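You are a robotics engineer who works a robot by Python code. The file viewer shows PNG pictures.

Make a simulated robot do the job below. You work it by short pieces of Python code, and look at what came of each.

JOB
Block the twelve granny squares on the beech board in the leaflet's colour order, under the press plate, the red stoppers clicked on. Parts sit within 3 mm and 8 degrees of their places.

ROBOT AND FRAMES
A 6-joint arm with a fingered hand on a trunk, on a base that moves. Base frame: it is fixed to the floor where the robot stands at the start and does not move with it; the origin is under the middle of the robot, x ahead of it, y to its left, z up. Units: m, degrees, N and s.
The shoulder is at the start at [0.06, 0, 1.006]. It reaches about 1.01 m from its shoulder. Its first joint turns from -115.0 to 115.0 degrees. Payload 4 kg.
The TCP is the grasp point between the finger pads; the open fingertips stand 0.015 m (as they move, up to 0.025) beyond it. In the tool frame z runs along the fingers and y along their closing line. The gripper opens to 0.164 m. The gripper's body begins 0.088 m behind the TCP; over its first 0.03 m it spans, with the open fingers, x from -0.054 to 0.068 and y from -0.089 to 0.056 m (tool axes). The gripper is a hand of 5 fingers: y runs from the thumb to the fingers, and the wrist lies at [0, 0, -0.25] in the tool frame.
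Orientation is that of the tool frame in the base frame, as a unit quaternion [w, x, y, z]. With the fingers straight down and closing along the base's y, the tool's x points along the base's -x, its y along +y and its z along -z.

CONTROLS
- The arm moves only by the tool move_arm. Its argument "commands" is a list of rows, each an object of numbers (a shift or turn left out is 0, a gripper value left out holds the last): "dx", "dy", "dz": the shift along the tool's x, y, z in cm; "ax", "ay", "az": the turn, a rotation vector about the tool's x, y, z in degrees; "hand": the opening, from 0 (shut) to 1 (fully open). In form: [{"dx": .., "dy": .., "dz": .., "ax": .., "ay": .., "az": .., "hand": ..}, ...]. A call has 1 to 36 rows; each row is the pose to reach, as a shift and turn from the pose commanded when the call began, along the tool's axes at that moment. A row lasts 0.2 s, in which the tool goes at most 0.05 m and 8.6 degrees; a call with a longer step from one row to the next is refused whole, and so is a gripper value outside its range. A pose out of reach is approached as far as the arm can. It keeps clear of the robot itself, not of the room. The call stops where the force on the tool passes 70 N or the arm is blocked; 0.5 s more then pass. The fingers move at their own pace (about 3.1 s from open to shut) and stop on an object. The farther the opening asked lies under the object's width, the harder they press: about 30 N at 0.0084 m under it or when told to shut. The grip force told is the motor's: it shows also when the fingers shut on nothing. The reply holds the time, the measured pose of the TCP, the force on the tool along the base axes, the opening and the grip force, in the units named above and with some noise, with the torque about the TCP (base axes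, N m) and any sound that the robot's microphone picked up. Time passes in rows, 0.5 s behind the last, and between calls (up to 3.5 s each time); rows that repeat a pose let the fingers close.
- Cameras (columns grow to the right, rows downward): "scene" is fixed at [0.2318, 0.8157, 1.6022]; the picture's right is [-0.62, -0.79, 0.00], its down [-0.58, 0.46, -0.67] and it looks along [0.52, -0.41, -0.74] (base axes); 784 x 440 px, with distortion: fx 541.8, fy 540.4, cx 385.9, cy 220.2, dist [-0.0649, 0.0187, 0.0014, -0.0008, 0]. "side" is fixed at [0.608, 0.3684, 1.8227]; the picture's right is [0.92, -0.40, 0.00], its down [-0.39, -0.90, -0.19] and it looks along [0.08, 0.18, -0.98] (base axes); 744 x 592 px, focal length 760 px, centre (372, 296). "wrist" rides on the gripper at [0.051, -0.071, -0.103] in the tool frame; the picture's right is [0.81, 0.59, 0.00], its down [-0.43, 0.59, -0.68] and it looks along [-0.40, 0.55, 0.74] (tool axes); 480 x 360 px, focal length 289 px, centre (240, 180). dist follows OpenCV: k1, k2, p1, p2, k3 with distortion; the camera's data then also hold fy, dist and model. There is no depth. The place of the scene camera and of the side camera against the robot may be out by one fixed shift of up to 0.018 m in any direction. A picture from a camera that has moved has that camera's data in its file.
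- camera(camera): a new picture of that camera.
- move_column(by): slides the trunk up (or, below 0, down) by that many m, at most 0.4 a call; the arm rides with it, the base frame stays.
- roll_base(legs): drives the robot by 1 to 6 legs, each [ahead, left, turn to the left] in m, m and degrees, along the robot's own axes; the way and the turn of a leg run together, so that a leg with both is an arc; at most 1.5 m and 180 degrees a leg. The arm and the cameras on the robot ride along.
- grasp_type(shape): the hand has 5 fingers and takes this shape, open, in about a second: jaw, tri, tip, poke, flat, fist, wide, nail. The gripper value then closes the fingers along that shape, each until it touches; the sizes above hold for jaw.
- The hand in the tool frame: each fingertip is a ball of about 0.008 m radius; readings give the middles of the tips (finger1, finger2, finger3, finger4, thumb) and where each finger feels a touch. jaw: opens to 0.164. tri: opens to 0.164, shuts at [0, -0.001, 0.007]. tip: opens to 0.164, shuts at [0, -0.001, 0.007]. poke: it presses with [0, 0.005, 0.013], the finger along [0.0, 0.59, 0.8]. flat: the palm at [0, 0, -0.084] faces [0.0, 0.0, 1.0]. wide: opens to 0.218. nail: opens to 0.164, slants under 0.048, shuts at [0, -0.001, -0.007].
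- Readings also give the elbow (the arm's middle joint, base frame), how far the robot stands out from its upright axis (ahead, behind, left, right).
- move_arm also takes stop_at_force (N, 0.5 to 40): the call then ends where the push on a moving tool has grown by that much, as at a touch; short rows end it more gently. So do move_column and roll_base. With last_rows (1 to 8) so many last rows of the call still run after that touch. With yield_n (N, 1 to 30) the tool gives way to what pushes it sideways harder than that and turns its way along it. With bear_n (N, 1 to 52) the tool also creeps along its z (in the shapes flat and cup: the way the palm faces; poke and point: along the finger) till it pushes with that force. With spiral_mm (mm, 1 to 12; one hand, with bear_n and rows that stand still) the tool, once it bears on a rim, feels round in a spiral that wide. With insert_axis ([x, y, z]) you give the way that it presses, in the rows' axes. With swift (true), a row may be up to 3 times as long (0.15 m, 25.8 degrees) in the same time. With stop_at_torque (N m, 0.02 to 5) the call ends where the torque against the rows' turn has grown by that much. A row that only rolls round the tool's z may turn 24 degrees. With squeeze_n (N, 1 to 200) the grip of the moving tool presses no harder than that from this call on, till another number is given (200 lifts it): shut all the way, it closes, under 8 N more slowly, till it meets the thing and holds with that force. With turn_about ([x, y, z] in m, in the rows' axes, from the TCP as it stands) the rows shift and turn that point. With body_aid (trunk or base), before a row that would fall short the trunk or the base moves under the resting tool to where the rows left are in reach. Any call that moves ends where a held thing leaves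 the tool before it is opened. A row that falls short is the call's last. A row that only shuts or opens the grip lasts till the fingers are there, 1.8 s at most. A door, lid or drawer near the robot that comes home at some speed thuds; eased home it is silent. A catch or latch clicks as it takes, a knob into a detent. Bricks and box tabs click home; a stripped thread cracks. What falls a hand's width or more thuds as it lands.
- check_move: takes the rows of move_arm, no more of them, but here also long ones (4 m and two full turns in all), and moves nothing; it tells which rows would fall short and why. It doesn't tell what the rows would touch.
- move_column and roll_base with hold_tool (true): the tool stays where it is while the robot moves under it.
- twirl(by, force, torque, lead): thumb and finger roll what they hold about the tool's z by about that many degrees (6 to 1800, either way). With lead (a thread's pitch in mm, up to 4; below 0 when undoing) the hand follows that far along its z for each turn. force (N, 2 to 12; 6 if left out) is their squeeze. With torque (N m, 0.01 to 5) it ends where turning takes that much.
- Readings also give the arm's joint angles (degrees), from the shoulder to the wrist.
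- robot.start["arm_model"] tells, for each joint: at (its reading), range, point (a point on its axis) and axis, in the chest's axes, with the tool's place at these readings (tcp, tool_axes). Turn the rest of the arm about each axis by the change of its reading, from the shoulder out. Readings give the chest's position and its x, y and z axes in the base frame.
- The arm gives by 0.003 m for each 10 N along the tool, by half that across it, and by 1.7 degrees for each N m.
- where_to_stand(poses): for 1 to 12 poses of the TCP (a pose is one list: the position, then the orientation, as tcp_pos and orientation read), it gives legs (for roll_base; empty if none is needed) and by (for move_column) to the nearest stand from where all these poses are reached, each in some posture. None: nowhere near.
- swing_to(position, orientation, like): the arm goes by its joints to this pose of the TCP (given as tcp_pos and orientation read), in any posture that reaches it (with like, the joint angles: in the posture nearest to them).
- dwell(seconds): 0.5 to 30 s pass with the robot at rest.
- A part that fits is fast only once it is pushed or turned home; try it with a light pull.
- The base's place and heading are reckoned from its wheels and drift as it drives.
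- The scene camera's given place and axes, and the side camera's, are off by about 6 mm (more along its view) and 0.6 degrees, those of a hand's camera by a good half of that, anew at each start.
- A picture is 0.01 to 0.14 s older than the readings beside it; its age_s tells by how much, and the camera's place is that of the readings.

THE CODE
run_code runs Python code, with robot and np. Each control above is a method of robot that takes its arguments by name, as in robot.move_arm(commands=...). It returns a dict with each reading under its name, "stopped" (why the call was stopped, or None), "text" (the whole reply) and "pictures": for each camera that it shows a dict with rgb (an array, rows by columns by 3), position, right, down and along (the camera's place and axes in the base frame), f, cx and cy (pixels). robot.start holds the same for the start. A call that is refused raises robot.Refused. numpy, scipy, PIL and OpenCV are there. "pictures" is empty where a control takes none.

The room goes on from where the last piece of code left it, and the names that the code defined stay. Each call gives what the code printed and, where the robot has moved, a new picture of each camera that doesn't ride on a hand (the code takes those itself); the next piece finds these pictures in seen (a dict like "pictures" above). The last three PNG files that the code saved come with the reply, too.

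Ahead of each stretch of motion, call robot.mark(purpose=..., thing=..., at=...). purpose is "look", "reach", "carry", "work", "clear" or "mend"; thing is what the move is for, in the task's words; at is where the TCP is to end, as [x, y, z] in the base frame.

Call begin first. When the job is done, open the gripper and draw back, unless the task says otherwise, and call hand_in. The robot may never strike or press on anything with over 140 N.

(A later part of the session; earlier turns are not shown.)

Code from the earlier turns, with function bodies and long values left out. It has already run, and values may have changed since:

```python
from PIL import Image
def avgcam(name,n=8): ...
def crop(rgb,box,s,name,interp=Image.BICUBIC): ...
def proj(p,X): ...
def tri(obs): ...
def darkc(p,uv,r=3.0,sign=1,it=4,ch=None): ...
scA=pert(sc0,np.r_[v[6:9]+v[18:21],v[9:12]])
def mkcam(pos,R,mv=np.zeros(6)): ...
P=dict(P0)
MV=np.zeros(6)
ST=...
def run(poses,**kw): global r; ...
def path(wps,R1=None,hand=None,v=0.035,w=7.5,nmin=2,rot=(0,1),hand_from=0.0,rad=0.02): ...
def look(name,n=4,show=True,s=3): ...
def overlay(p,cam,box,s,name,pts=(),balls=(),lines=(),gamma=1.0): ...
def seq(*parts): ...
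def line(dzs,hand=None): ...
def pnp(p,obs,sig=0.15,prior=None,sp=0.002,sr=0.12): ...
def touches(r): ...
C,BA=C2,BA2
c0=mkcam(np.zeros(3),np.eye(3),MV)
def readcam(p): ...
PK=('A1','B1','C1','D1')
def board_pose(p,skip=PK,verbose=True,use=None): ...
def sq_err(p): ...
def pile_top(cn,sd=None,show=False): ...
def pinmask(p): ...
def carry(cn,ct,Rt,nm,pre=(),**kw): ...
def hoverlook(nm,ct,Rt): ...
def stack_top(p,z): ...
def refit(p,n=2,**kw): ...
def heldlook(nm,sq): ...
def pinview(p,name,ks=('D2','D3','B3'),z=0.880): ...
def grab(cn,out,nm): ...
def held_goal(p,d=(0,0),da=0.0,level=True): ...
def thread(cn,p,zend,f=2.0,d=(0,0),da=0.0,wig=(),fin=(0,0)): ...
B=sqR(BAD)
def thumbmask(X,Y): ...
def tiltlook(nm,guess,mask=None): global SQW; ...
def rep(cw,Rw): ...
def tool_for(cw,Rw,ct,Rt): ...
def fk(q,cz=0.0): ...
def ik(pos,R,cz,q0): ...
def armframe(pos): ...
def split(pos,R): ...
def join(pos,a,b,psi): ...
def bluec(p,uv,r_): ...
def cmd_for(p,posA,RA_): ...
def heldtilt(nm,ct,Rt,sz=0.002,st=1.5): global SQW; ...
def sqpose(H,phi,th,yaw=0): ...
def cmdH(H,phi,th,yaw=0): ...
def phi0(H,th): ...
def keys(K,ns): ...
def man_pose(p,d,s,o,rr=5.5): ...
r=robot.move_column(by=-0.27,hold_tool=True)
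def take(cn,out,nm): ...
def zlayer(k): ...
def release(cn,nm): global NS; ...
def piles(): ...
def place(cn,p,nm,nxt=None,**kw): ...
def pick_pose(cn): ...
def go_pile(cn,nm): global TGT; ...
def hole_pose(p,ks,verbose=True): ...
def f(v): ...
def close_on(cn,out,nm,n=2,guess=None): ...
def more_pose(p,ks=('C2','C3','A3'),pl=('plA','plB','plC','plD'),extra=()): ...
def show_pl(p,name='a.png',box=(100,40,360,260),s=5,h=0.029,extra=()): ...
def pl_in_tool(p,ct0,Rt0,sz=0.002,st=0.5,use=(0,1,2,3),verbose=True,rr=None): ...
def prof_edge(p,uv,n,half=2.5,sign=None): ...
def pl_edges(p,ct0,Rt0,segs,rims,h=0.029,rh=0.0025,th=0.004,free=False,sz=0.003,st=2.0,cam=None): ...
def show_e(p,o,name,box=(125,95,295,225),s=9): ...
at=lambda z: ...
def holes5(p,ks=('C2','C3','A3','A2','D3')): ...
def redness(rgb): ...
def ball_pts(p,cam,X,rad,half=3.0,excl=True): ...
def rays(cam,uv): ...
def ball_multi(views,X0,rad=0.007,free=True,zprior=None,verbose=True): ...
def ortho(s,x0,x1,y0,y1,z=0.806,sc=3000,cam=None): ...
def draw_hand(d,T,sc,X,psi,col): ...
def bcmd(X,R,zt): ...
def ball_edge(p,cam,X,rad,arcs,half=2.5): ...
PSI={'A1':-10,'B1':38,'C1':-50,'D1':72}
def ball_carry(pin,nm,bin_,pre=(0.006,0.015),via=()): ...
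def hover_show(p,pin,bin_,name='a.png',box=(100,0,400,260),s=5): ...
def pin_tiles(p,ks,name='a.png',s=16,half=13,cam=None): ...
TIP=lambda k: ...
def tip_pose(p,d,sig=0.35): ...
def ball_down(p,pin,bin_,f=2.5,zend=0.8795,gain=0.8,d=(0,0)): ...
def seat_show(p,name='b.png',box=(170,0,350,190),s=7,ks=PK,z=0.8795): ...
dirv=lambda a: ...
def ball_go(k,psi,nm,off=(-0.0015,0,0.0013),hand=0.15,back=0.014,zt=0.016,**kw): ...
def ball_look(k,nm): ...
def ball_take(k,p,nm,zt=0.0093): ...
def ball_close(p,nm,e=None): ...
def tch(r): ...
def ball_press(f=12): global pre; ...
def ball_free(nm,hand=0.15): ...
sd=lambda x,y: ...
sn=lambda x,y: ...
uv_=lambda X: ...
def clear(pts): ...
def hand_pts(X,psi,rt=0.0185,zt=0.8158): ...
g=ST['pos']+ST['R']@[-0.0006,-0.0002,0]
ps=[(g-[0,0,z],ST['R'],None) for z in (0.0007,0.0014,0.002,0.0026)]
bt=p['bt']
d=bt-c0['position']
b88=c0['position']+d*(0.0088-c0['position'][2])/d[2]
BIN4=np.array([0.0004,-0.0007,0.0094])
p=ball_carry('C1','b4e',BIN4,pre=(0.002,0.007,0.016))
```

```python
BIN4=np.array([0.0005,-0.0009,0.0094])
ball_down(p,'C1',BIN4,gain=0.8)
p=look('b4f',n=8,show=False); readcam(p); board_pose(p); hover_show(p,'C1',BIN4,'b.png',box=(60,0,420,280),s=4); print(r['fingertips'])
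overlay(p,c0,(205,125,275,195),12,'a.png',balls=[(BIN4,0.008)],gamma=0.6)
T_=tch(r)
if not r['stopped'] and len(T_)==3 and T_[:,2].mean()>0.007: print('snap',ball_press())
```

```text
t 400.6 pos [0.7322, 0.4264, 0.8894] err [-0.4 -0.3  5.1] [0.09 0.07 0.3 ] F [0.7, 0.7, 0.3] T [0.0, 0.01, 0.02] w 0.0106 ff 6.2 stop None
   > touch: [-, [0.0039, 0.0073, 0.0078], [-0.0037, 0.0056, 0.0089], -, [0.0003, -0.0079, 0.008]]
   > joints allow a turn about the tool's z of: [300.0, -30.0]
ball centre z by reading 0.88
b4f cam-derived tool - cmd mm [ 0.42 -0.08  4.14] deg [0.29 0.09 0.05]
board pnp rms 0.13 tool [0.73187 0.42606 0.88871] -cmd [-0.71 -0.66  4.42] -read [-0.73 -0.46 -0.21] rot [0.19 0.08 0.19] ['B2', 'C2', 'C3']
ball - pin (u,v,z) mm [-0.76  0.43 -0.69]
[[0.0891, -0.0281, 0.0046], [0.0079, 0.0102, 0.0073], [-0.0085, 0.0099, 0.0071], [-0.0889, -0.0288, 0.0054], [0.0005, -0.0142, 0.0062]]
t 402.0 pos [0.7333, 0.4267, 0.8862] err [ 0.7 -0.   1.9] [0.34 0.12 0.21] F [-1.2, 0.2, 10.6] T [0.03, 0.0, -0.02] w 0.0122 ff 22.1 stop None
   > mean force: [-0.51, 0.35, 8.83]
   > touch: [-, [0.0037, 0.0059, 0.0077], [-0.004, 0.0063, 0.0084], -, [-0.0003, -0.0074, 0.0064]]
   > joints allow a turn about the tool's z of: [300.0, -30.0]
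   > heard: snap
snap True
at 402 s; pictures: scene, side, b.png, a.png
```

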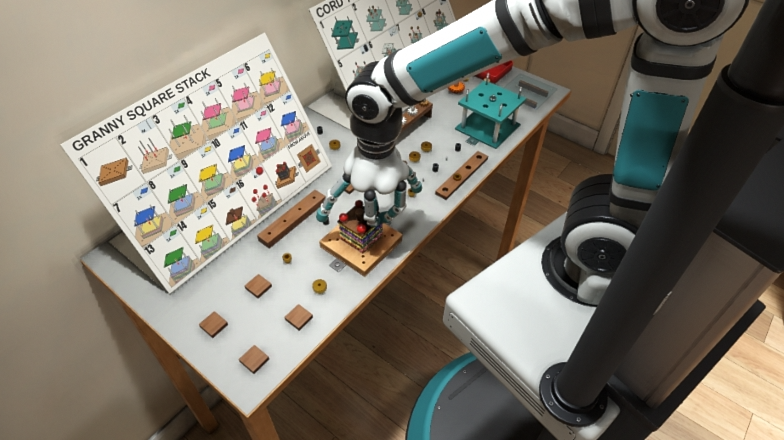

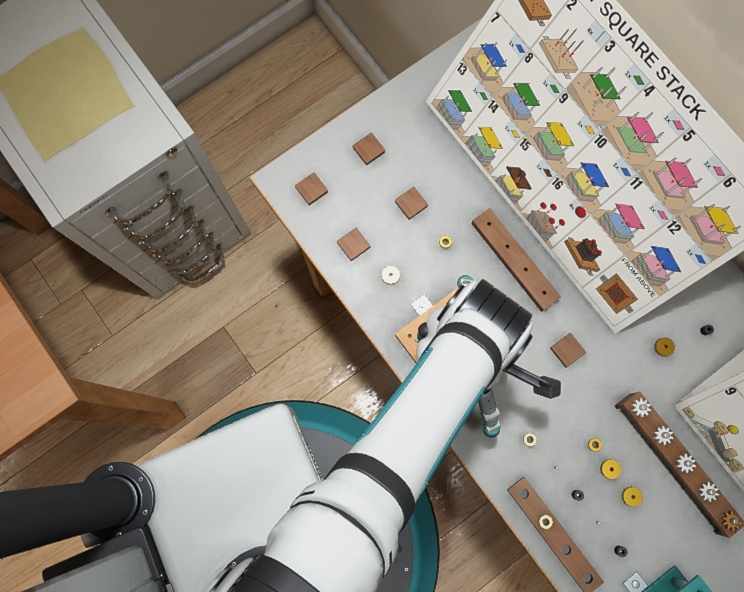

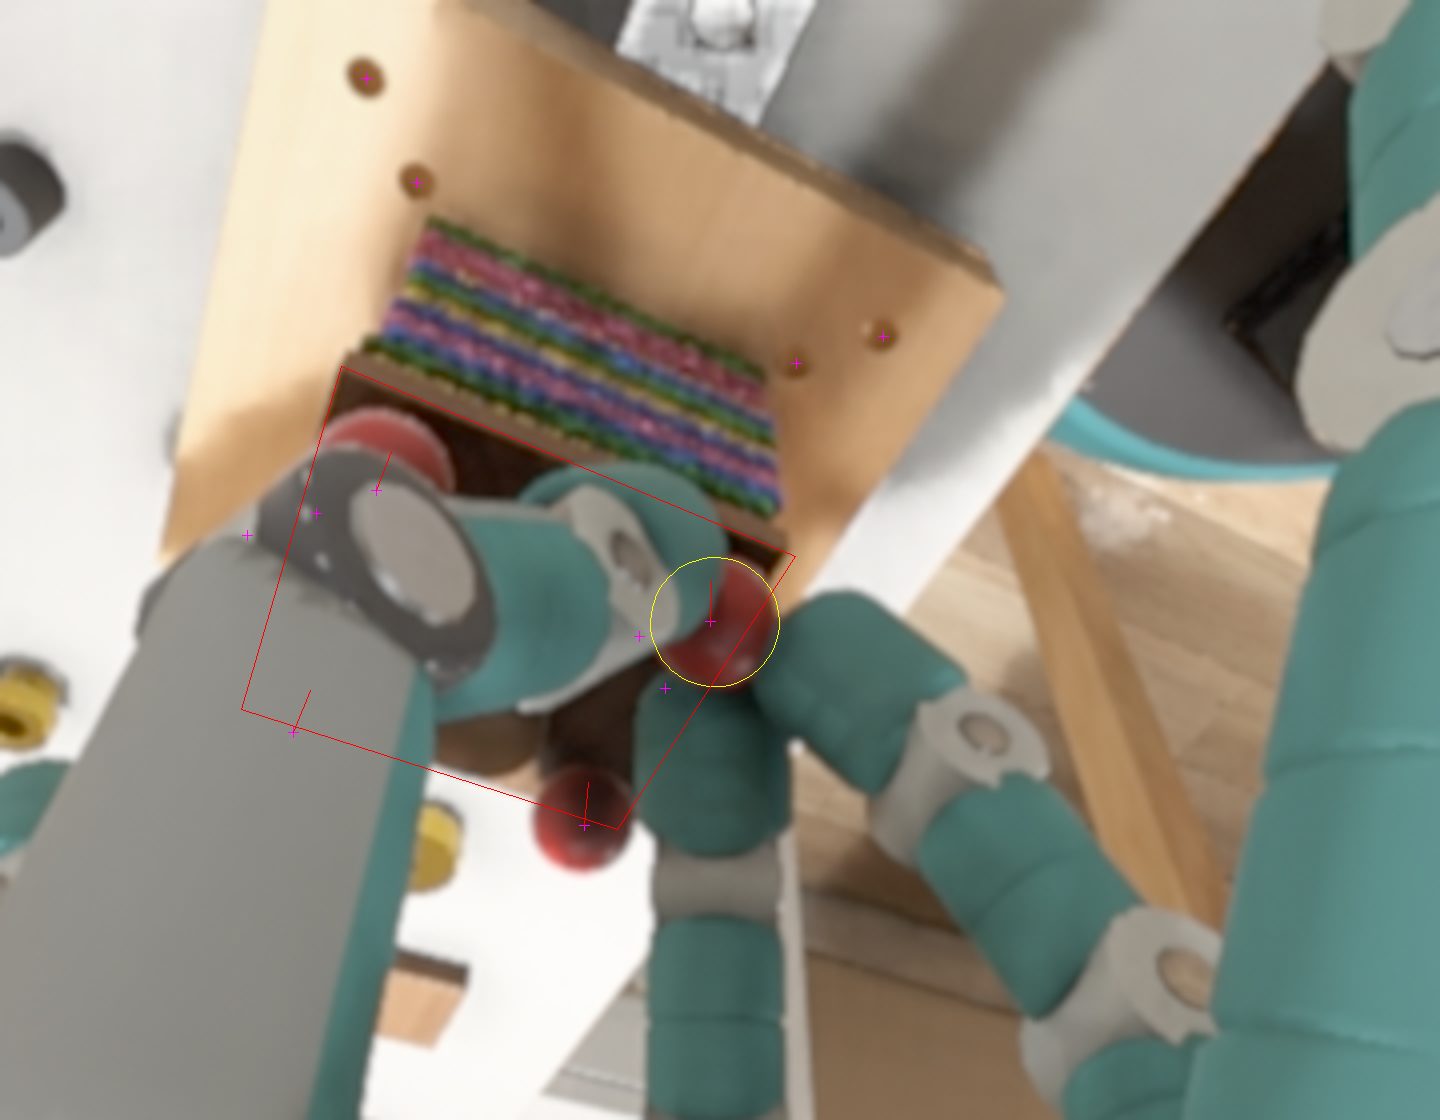

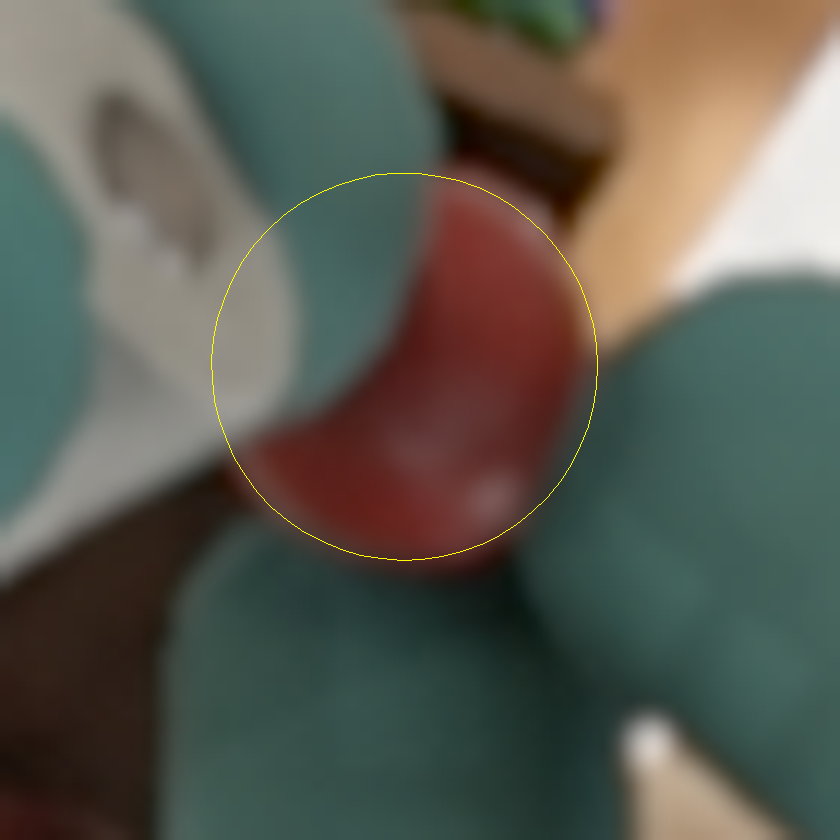

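```python
g=ST['pos']+[0,0,0.005]
robot.mark(purpose='clear',thing='red stopper',at=[float(x) for x in g])
run([(g-[0,0,0.002],ST['R'],0.0),(g,ST['R'],0.0),(g,ST['R'],0.14)],squeeze_n=6)
p=look('b4j',n=8,show=False); readcam(p); board_pose(p); seat_show(p,ks=('C1','D1'),box=(60,0,420,280),s=4,z=0.879)
if touches(r)==0:
    p0=ST['pos'].copy(); e_=np.r_[C[:2],0.985]+0.105*dirv(-60)
    robot.mark(purpose='clear',thing='red stopper',at=[float(x) for x in e_])
    run(seq(lambda:line([0.006,0.016]),lambda:path([np.r_[p0[:2],0.95],e_],None,0.9,v=0.03,hand_from=0.2,rad=0.03)))
    p=look('end',n=12,show=False); readcam(p); board_pose(p)
    overlay(p,p['cam'],(140,60,340,260),6,'a.png',gamma=0.7)
```

```text
t 403.9 pos [0.733, 0.4244, 0.8865] err [ 0.4 -2.3  1.7] [0.18 0.14 0.3 ] F [-0.2, -0.6, -0.1] T [-0.01, 0.03, -0.01] w 0.0227 ff 0.0 stop None
   > joints allow a turn about the tool's z of: [300.0, -30.0]
b4j cam-derived tool - cmd mm [-1.17 -1.61  2.37] deg [0.21 0.15 0.13]
board pnp rms 0.26 tool [0.73154 0.42531 0.88702] -cmd [-1.04 -1.41  2.21] -read [-0.67  0.56  0.18] rot [0.19 0.15 0.22] ['B2', 'B3', 'C2', 'C3']
t 406.2 pos [0.8014, 0.3562, 0.9886] err [-0.3 -3.1  3.6] [0.27 0.21 0.3 ] F [0.2, -0.7, 0.6] T [-0.01, -0.04, -0.01] w 0.117 ff 0.1 stop None
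   > joints allow a turn about the tool's z of: [320.0, -20.0]
end cam-derived tool - cmd mm [ 0.15 -2.77  1.79] deg [0.24 0.01 0.12]
too few holes
at 407 s; pictures: scene, side, b.png, a.png
```

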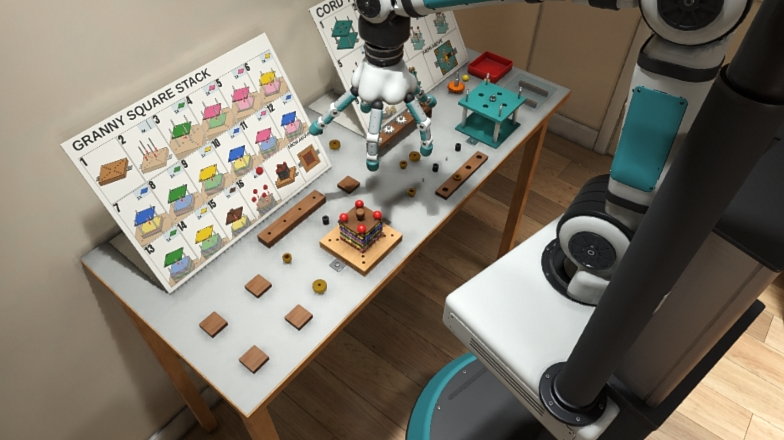

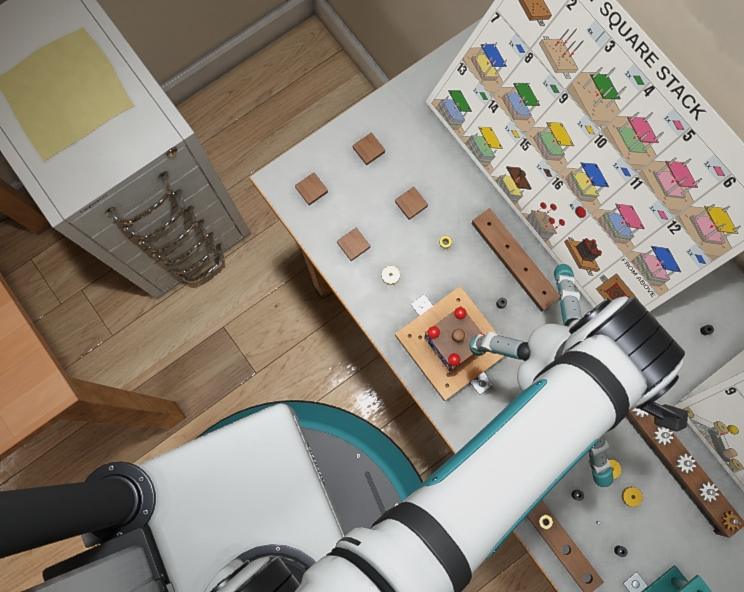

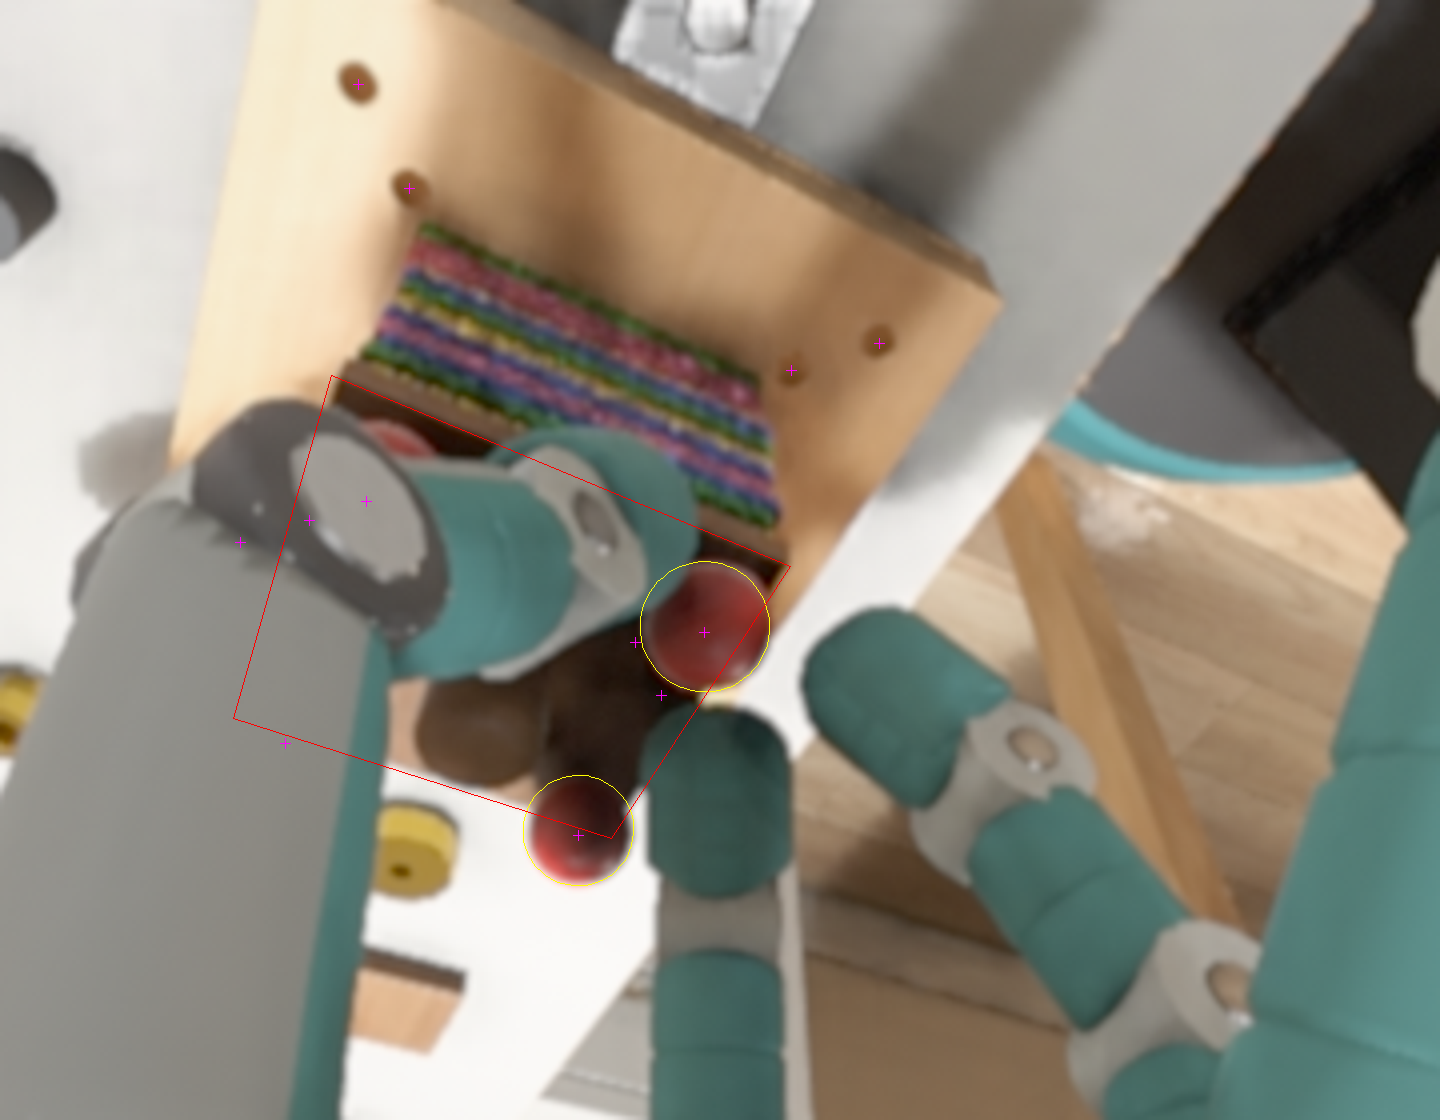

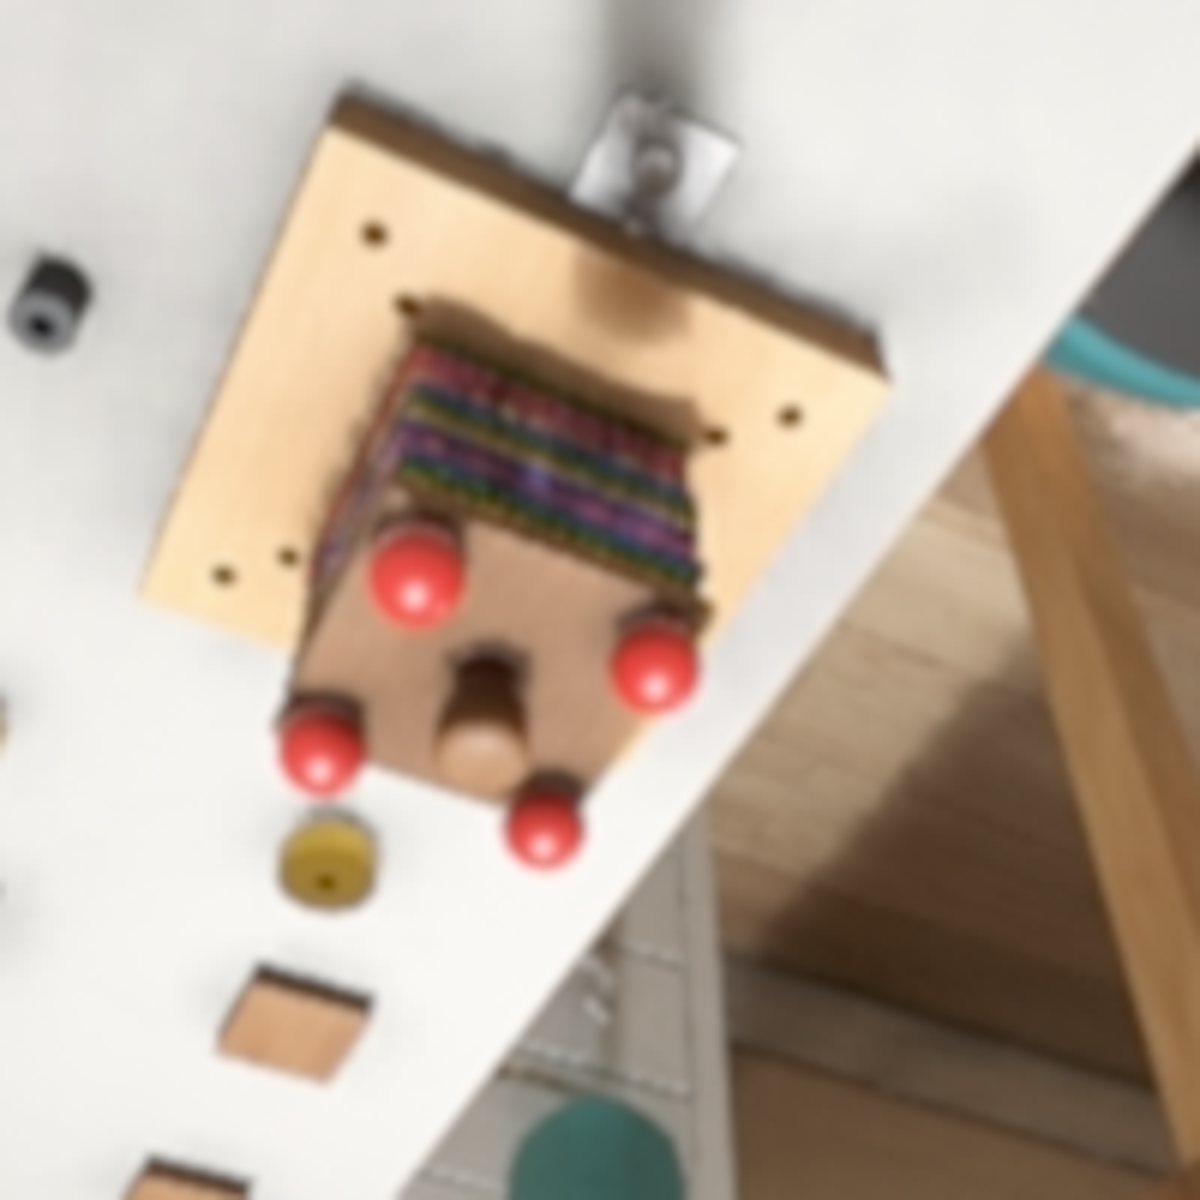

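```python
p['cam']=mkcam(*p['read'],MV)
for it in range(2):
    obs=[(P[k],darkc(p,proj(p['cam'],P[k])[0],r=3.6,ch=[0,.5,.5])) for k in ('A2','A3','B3','C3')]
    pos,R,e=pnp(p,obs,prior=p['read'],sig=0.3,sp=0.001,sr=0.1); p['fit']=(pos,R); p['cam']=mkcam(pos,R,MV)
print(np.round(e,1).tolist())
s=avgcam('side',8); sc_=avgcam('scene',12)
def redc(q,cam,X,r_):
    g=np.repeat((q['rgb'][...,1]-q['rgb'][...,0]+200)[...,None],3,2); return darkc(dict(rgb=g),proj(cam,X)[0],r=r_)
def redmask_c(q,cam,X,rp):
    u,v=proj(cam,X)[0]; Y,Xg=np.mgrid[:q['rgb'].shape[0],:q['rgb'].shape[1]]+0.5; rgb=q['rgb'].astype(float)
    m=((rgb[...,0]-rgb[...,1])/(rgb[...,0]+10)>0.52)&(abs(rgb[...,1]-rgb[...,2])<0.15*rgb[...,0]+4)&(np.hypot(Xg-u,Y-v)<rp)
    import scipy.ndimage as ni; m=ni.binary_fill_holes(m); return np.array([Xg[m].mean(),Y[m].mean()])
for k in PK:
    X0=np.r_[P[k][:2],0.879]
    X,res=tri([(p['cam'],redmask_c(p,p['cam'],X0,11)),(scA,redmask_c(sc_,scA,X0,6.5))]); print(k,np.round(B.T@(X-X0)*1e3,1),res)
overlay(p,p['cam'],(175,100,275,215),9,'a.png',balls=[(np.r_[P[k][:2],0.879],0.008) for k in PK],gamma=0.6)
crop(sc_['rgb'],(55,25,345,300),5,'b.png')
s0=robot.start['pictures']; a=np.hstack([s0['side']['rgb'][90:,240:],np.clip(s['rgb'],0,255).astype(np.uint8)[90:,240:]]); Image.fromarray(a).resize((a.shape[1]*3//2,a.shape[0]*3//2),Image.BICUBIC).save('c.png')
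```

```text
[[-2.9, -0.4], [0.1, -0.0], [0.2, 0.2], [0.1, 0.1]]
A1 [-0.6 -0.2 -0.6] [array([ 0.1, -0. ]), array([-0.1, -0. ])]
B1 [-0.9 -0.1  0.1] [array([ 0., -0.]), array([-0., -0.])]
C1 [-0.6  0.3 -0.5] [array([ 0.2, -0. ]), array([-0.1, -0. ])]
D1 [-0.1 -0.4 -0.6] [array([-0.2,  0. ]), array([0.1, 0. ])]
at 407 s; pictures: a.png, b.png, c.png
```

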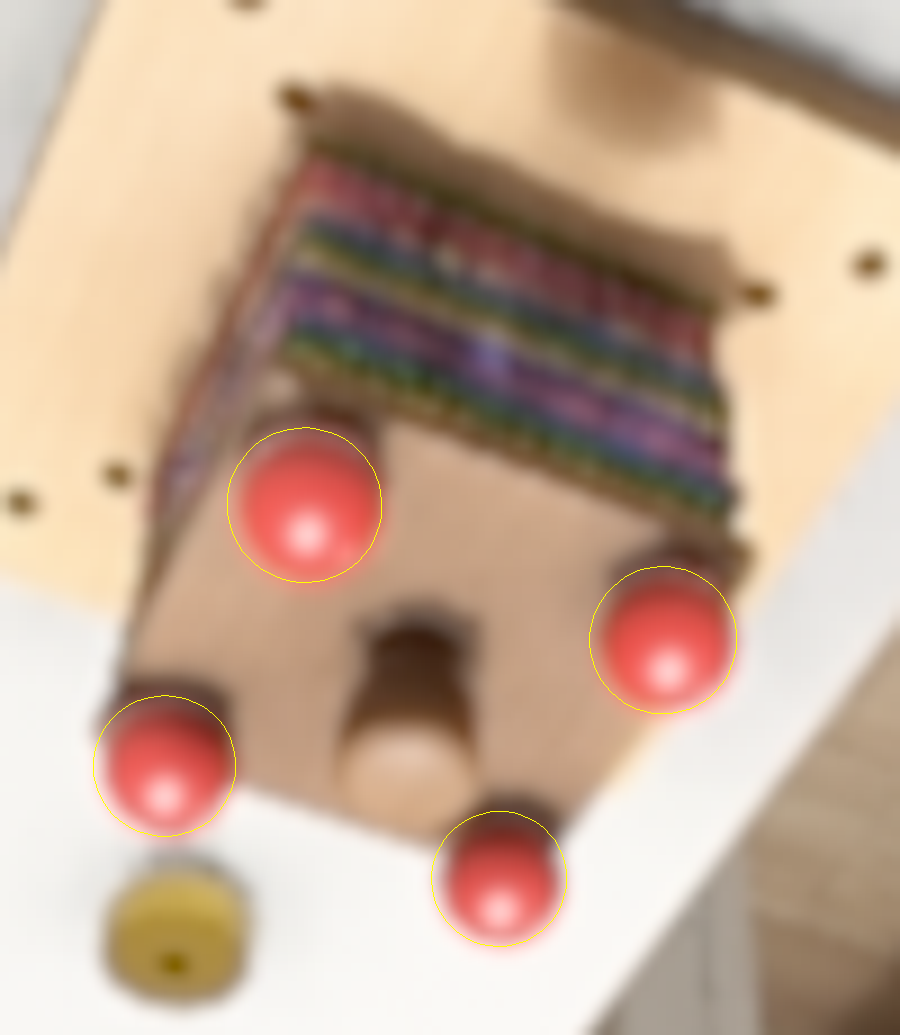

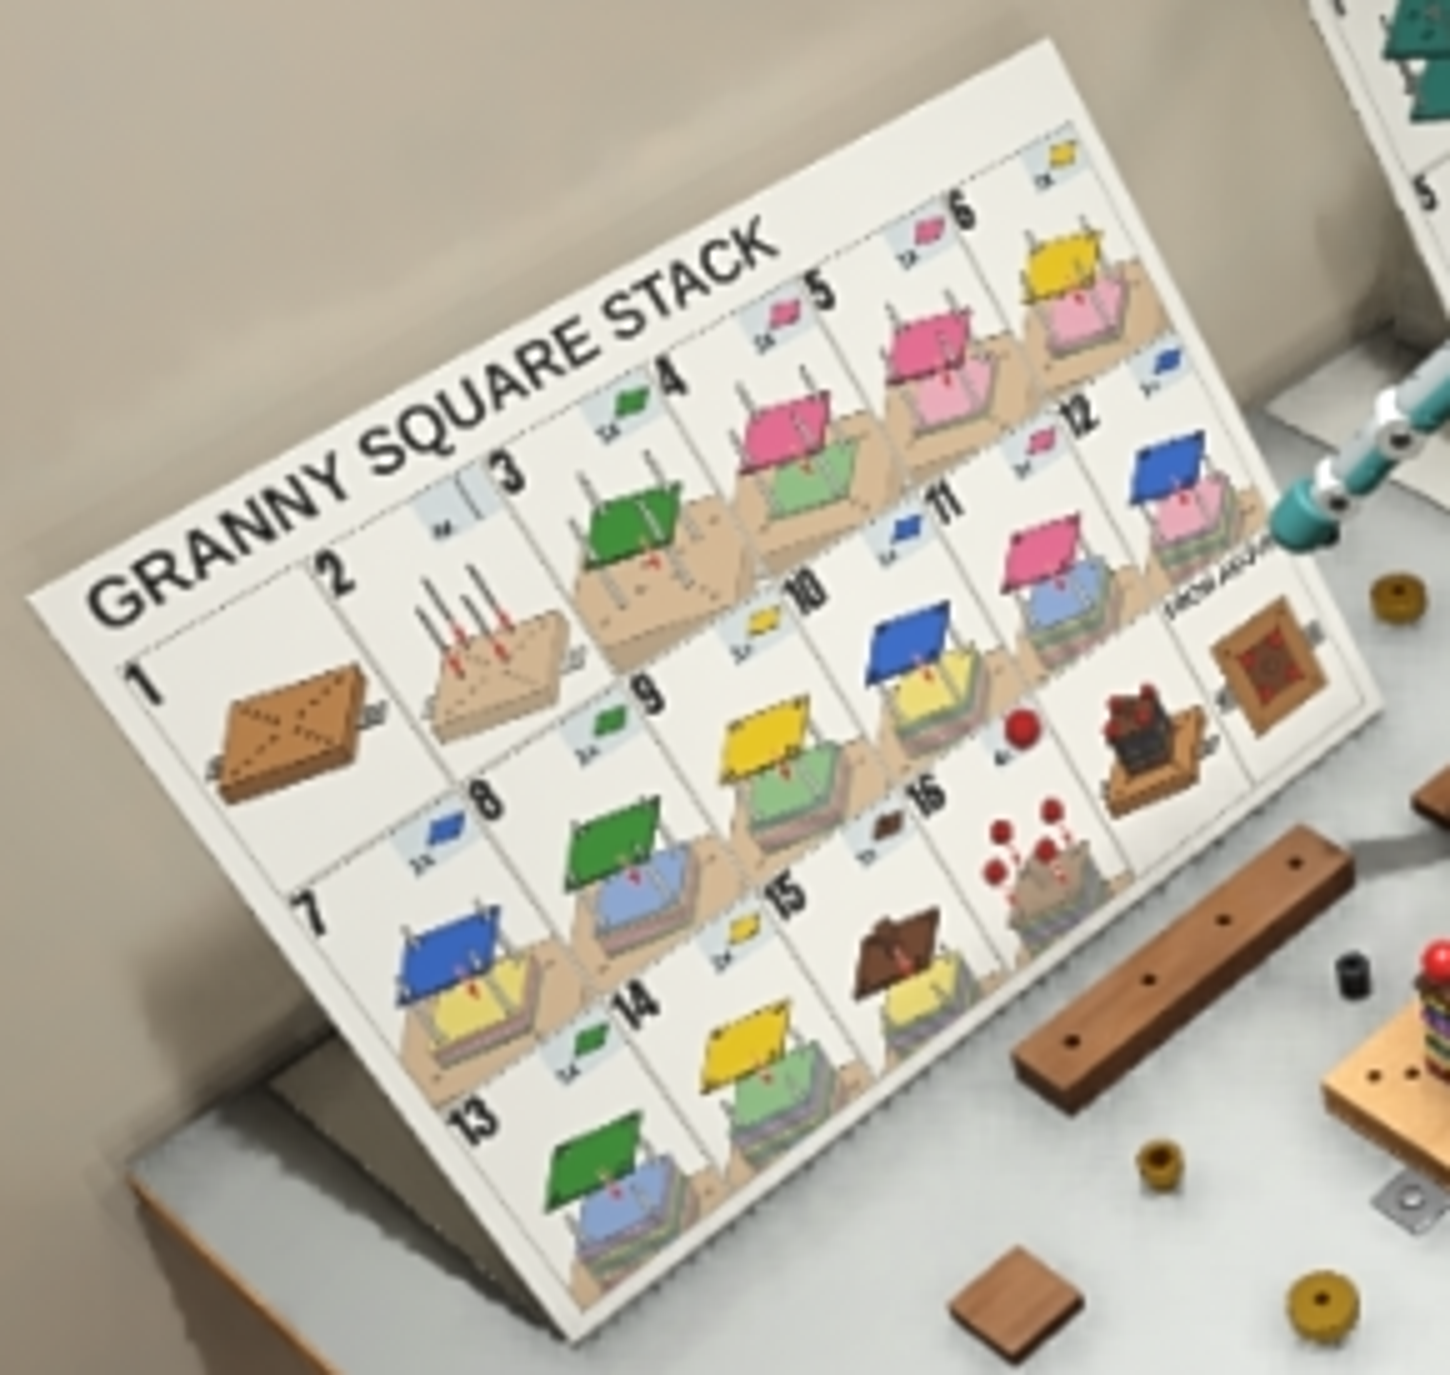

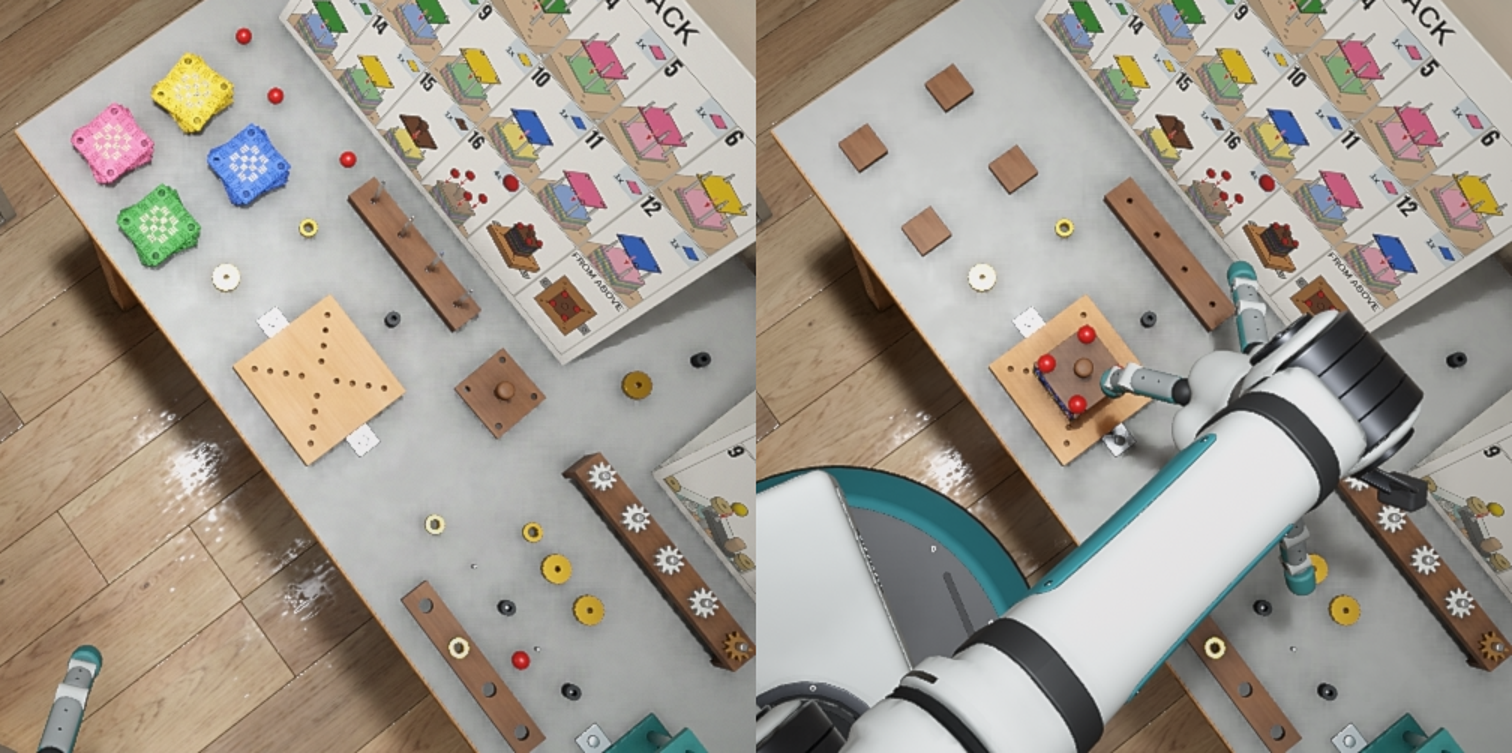

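Request:
hand_in()

```text
Handed in.
```

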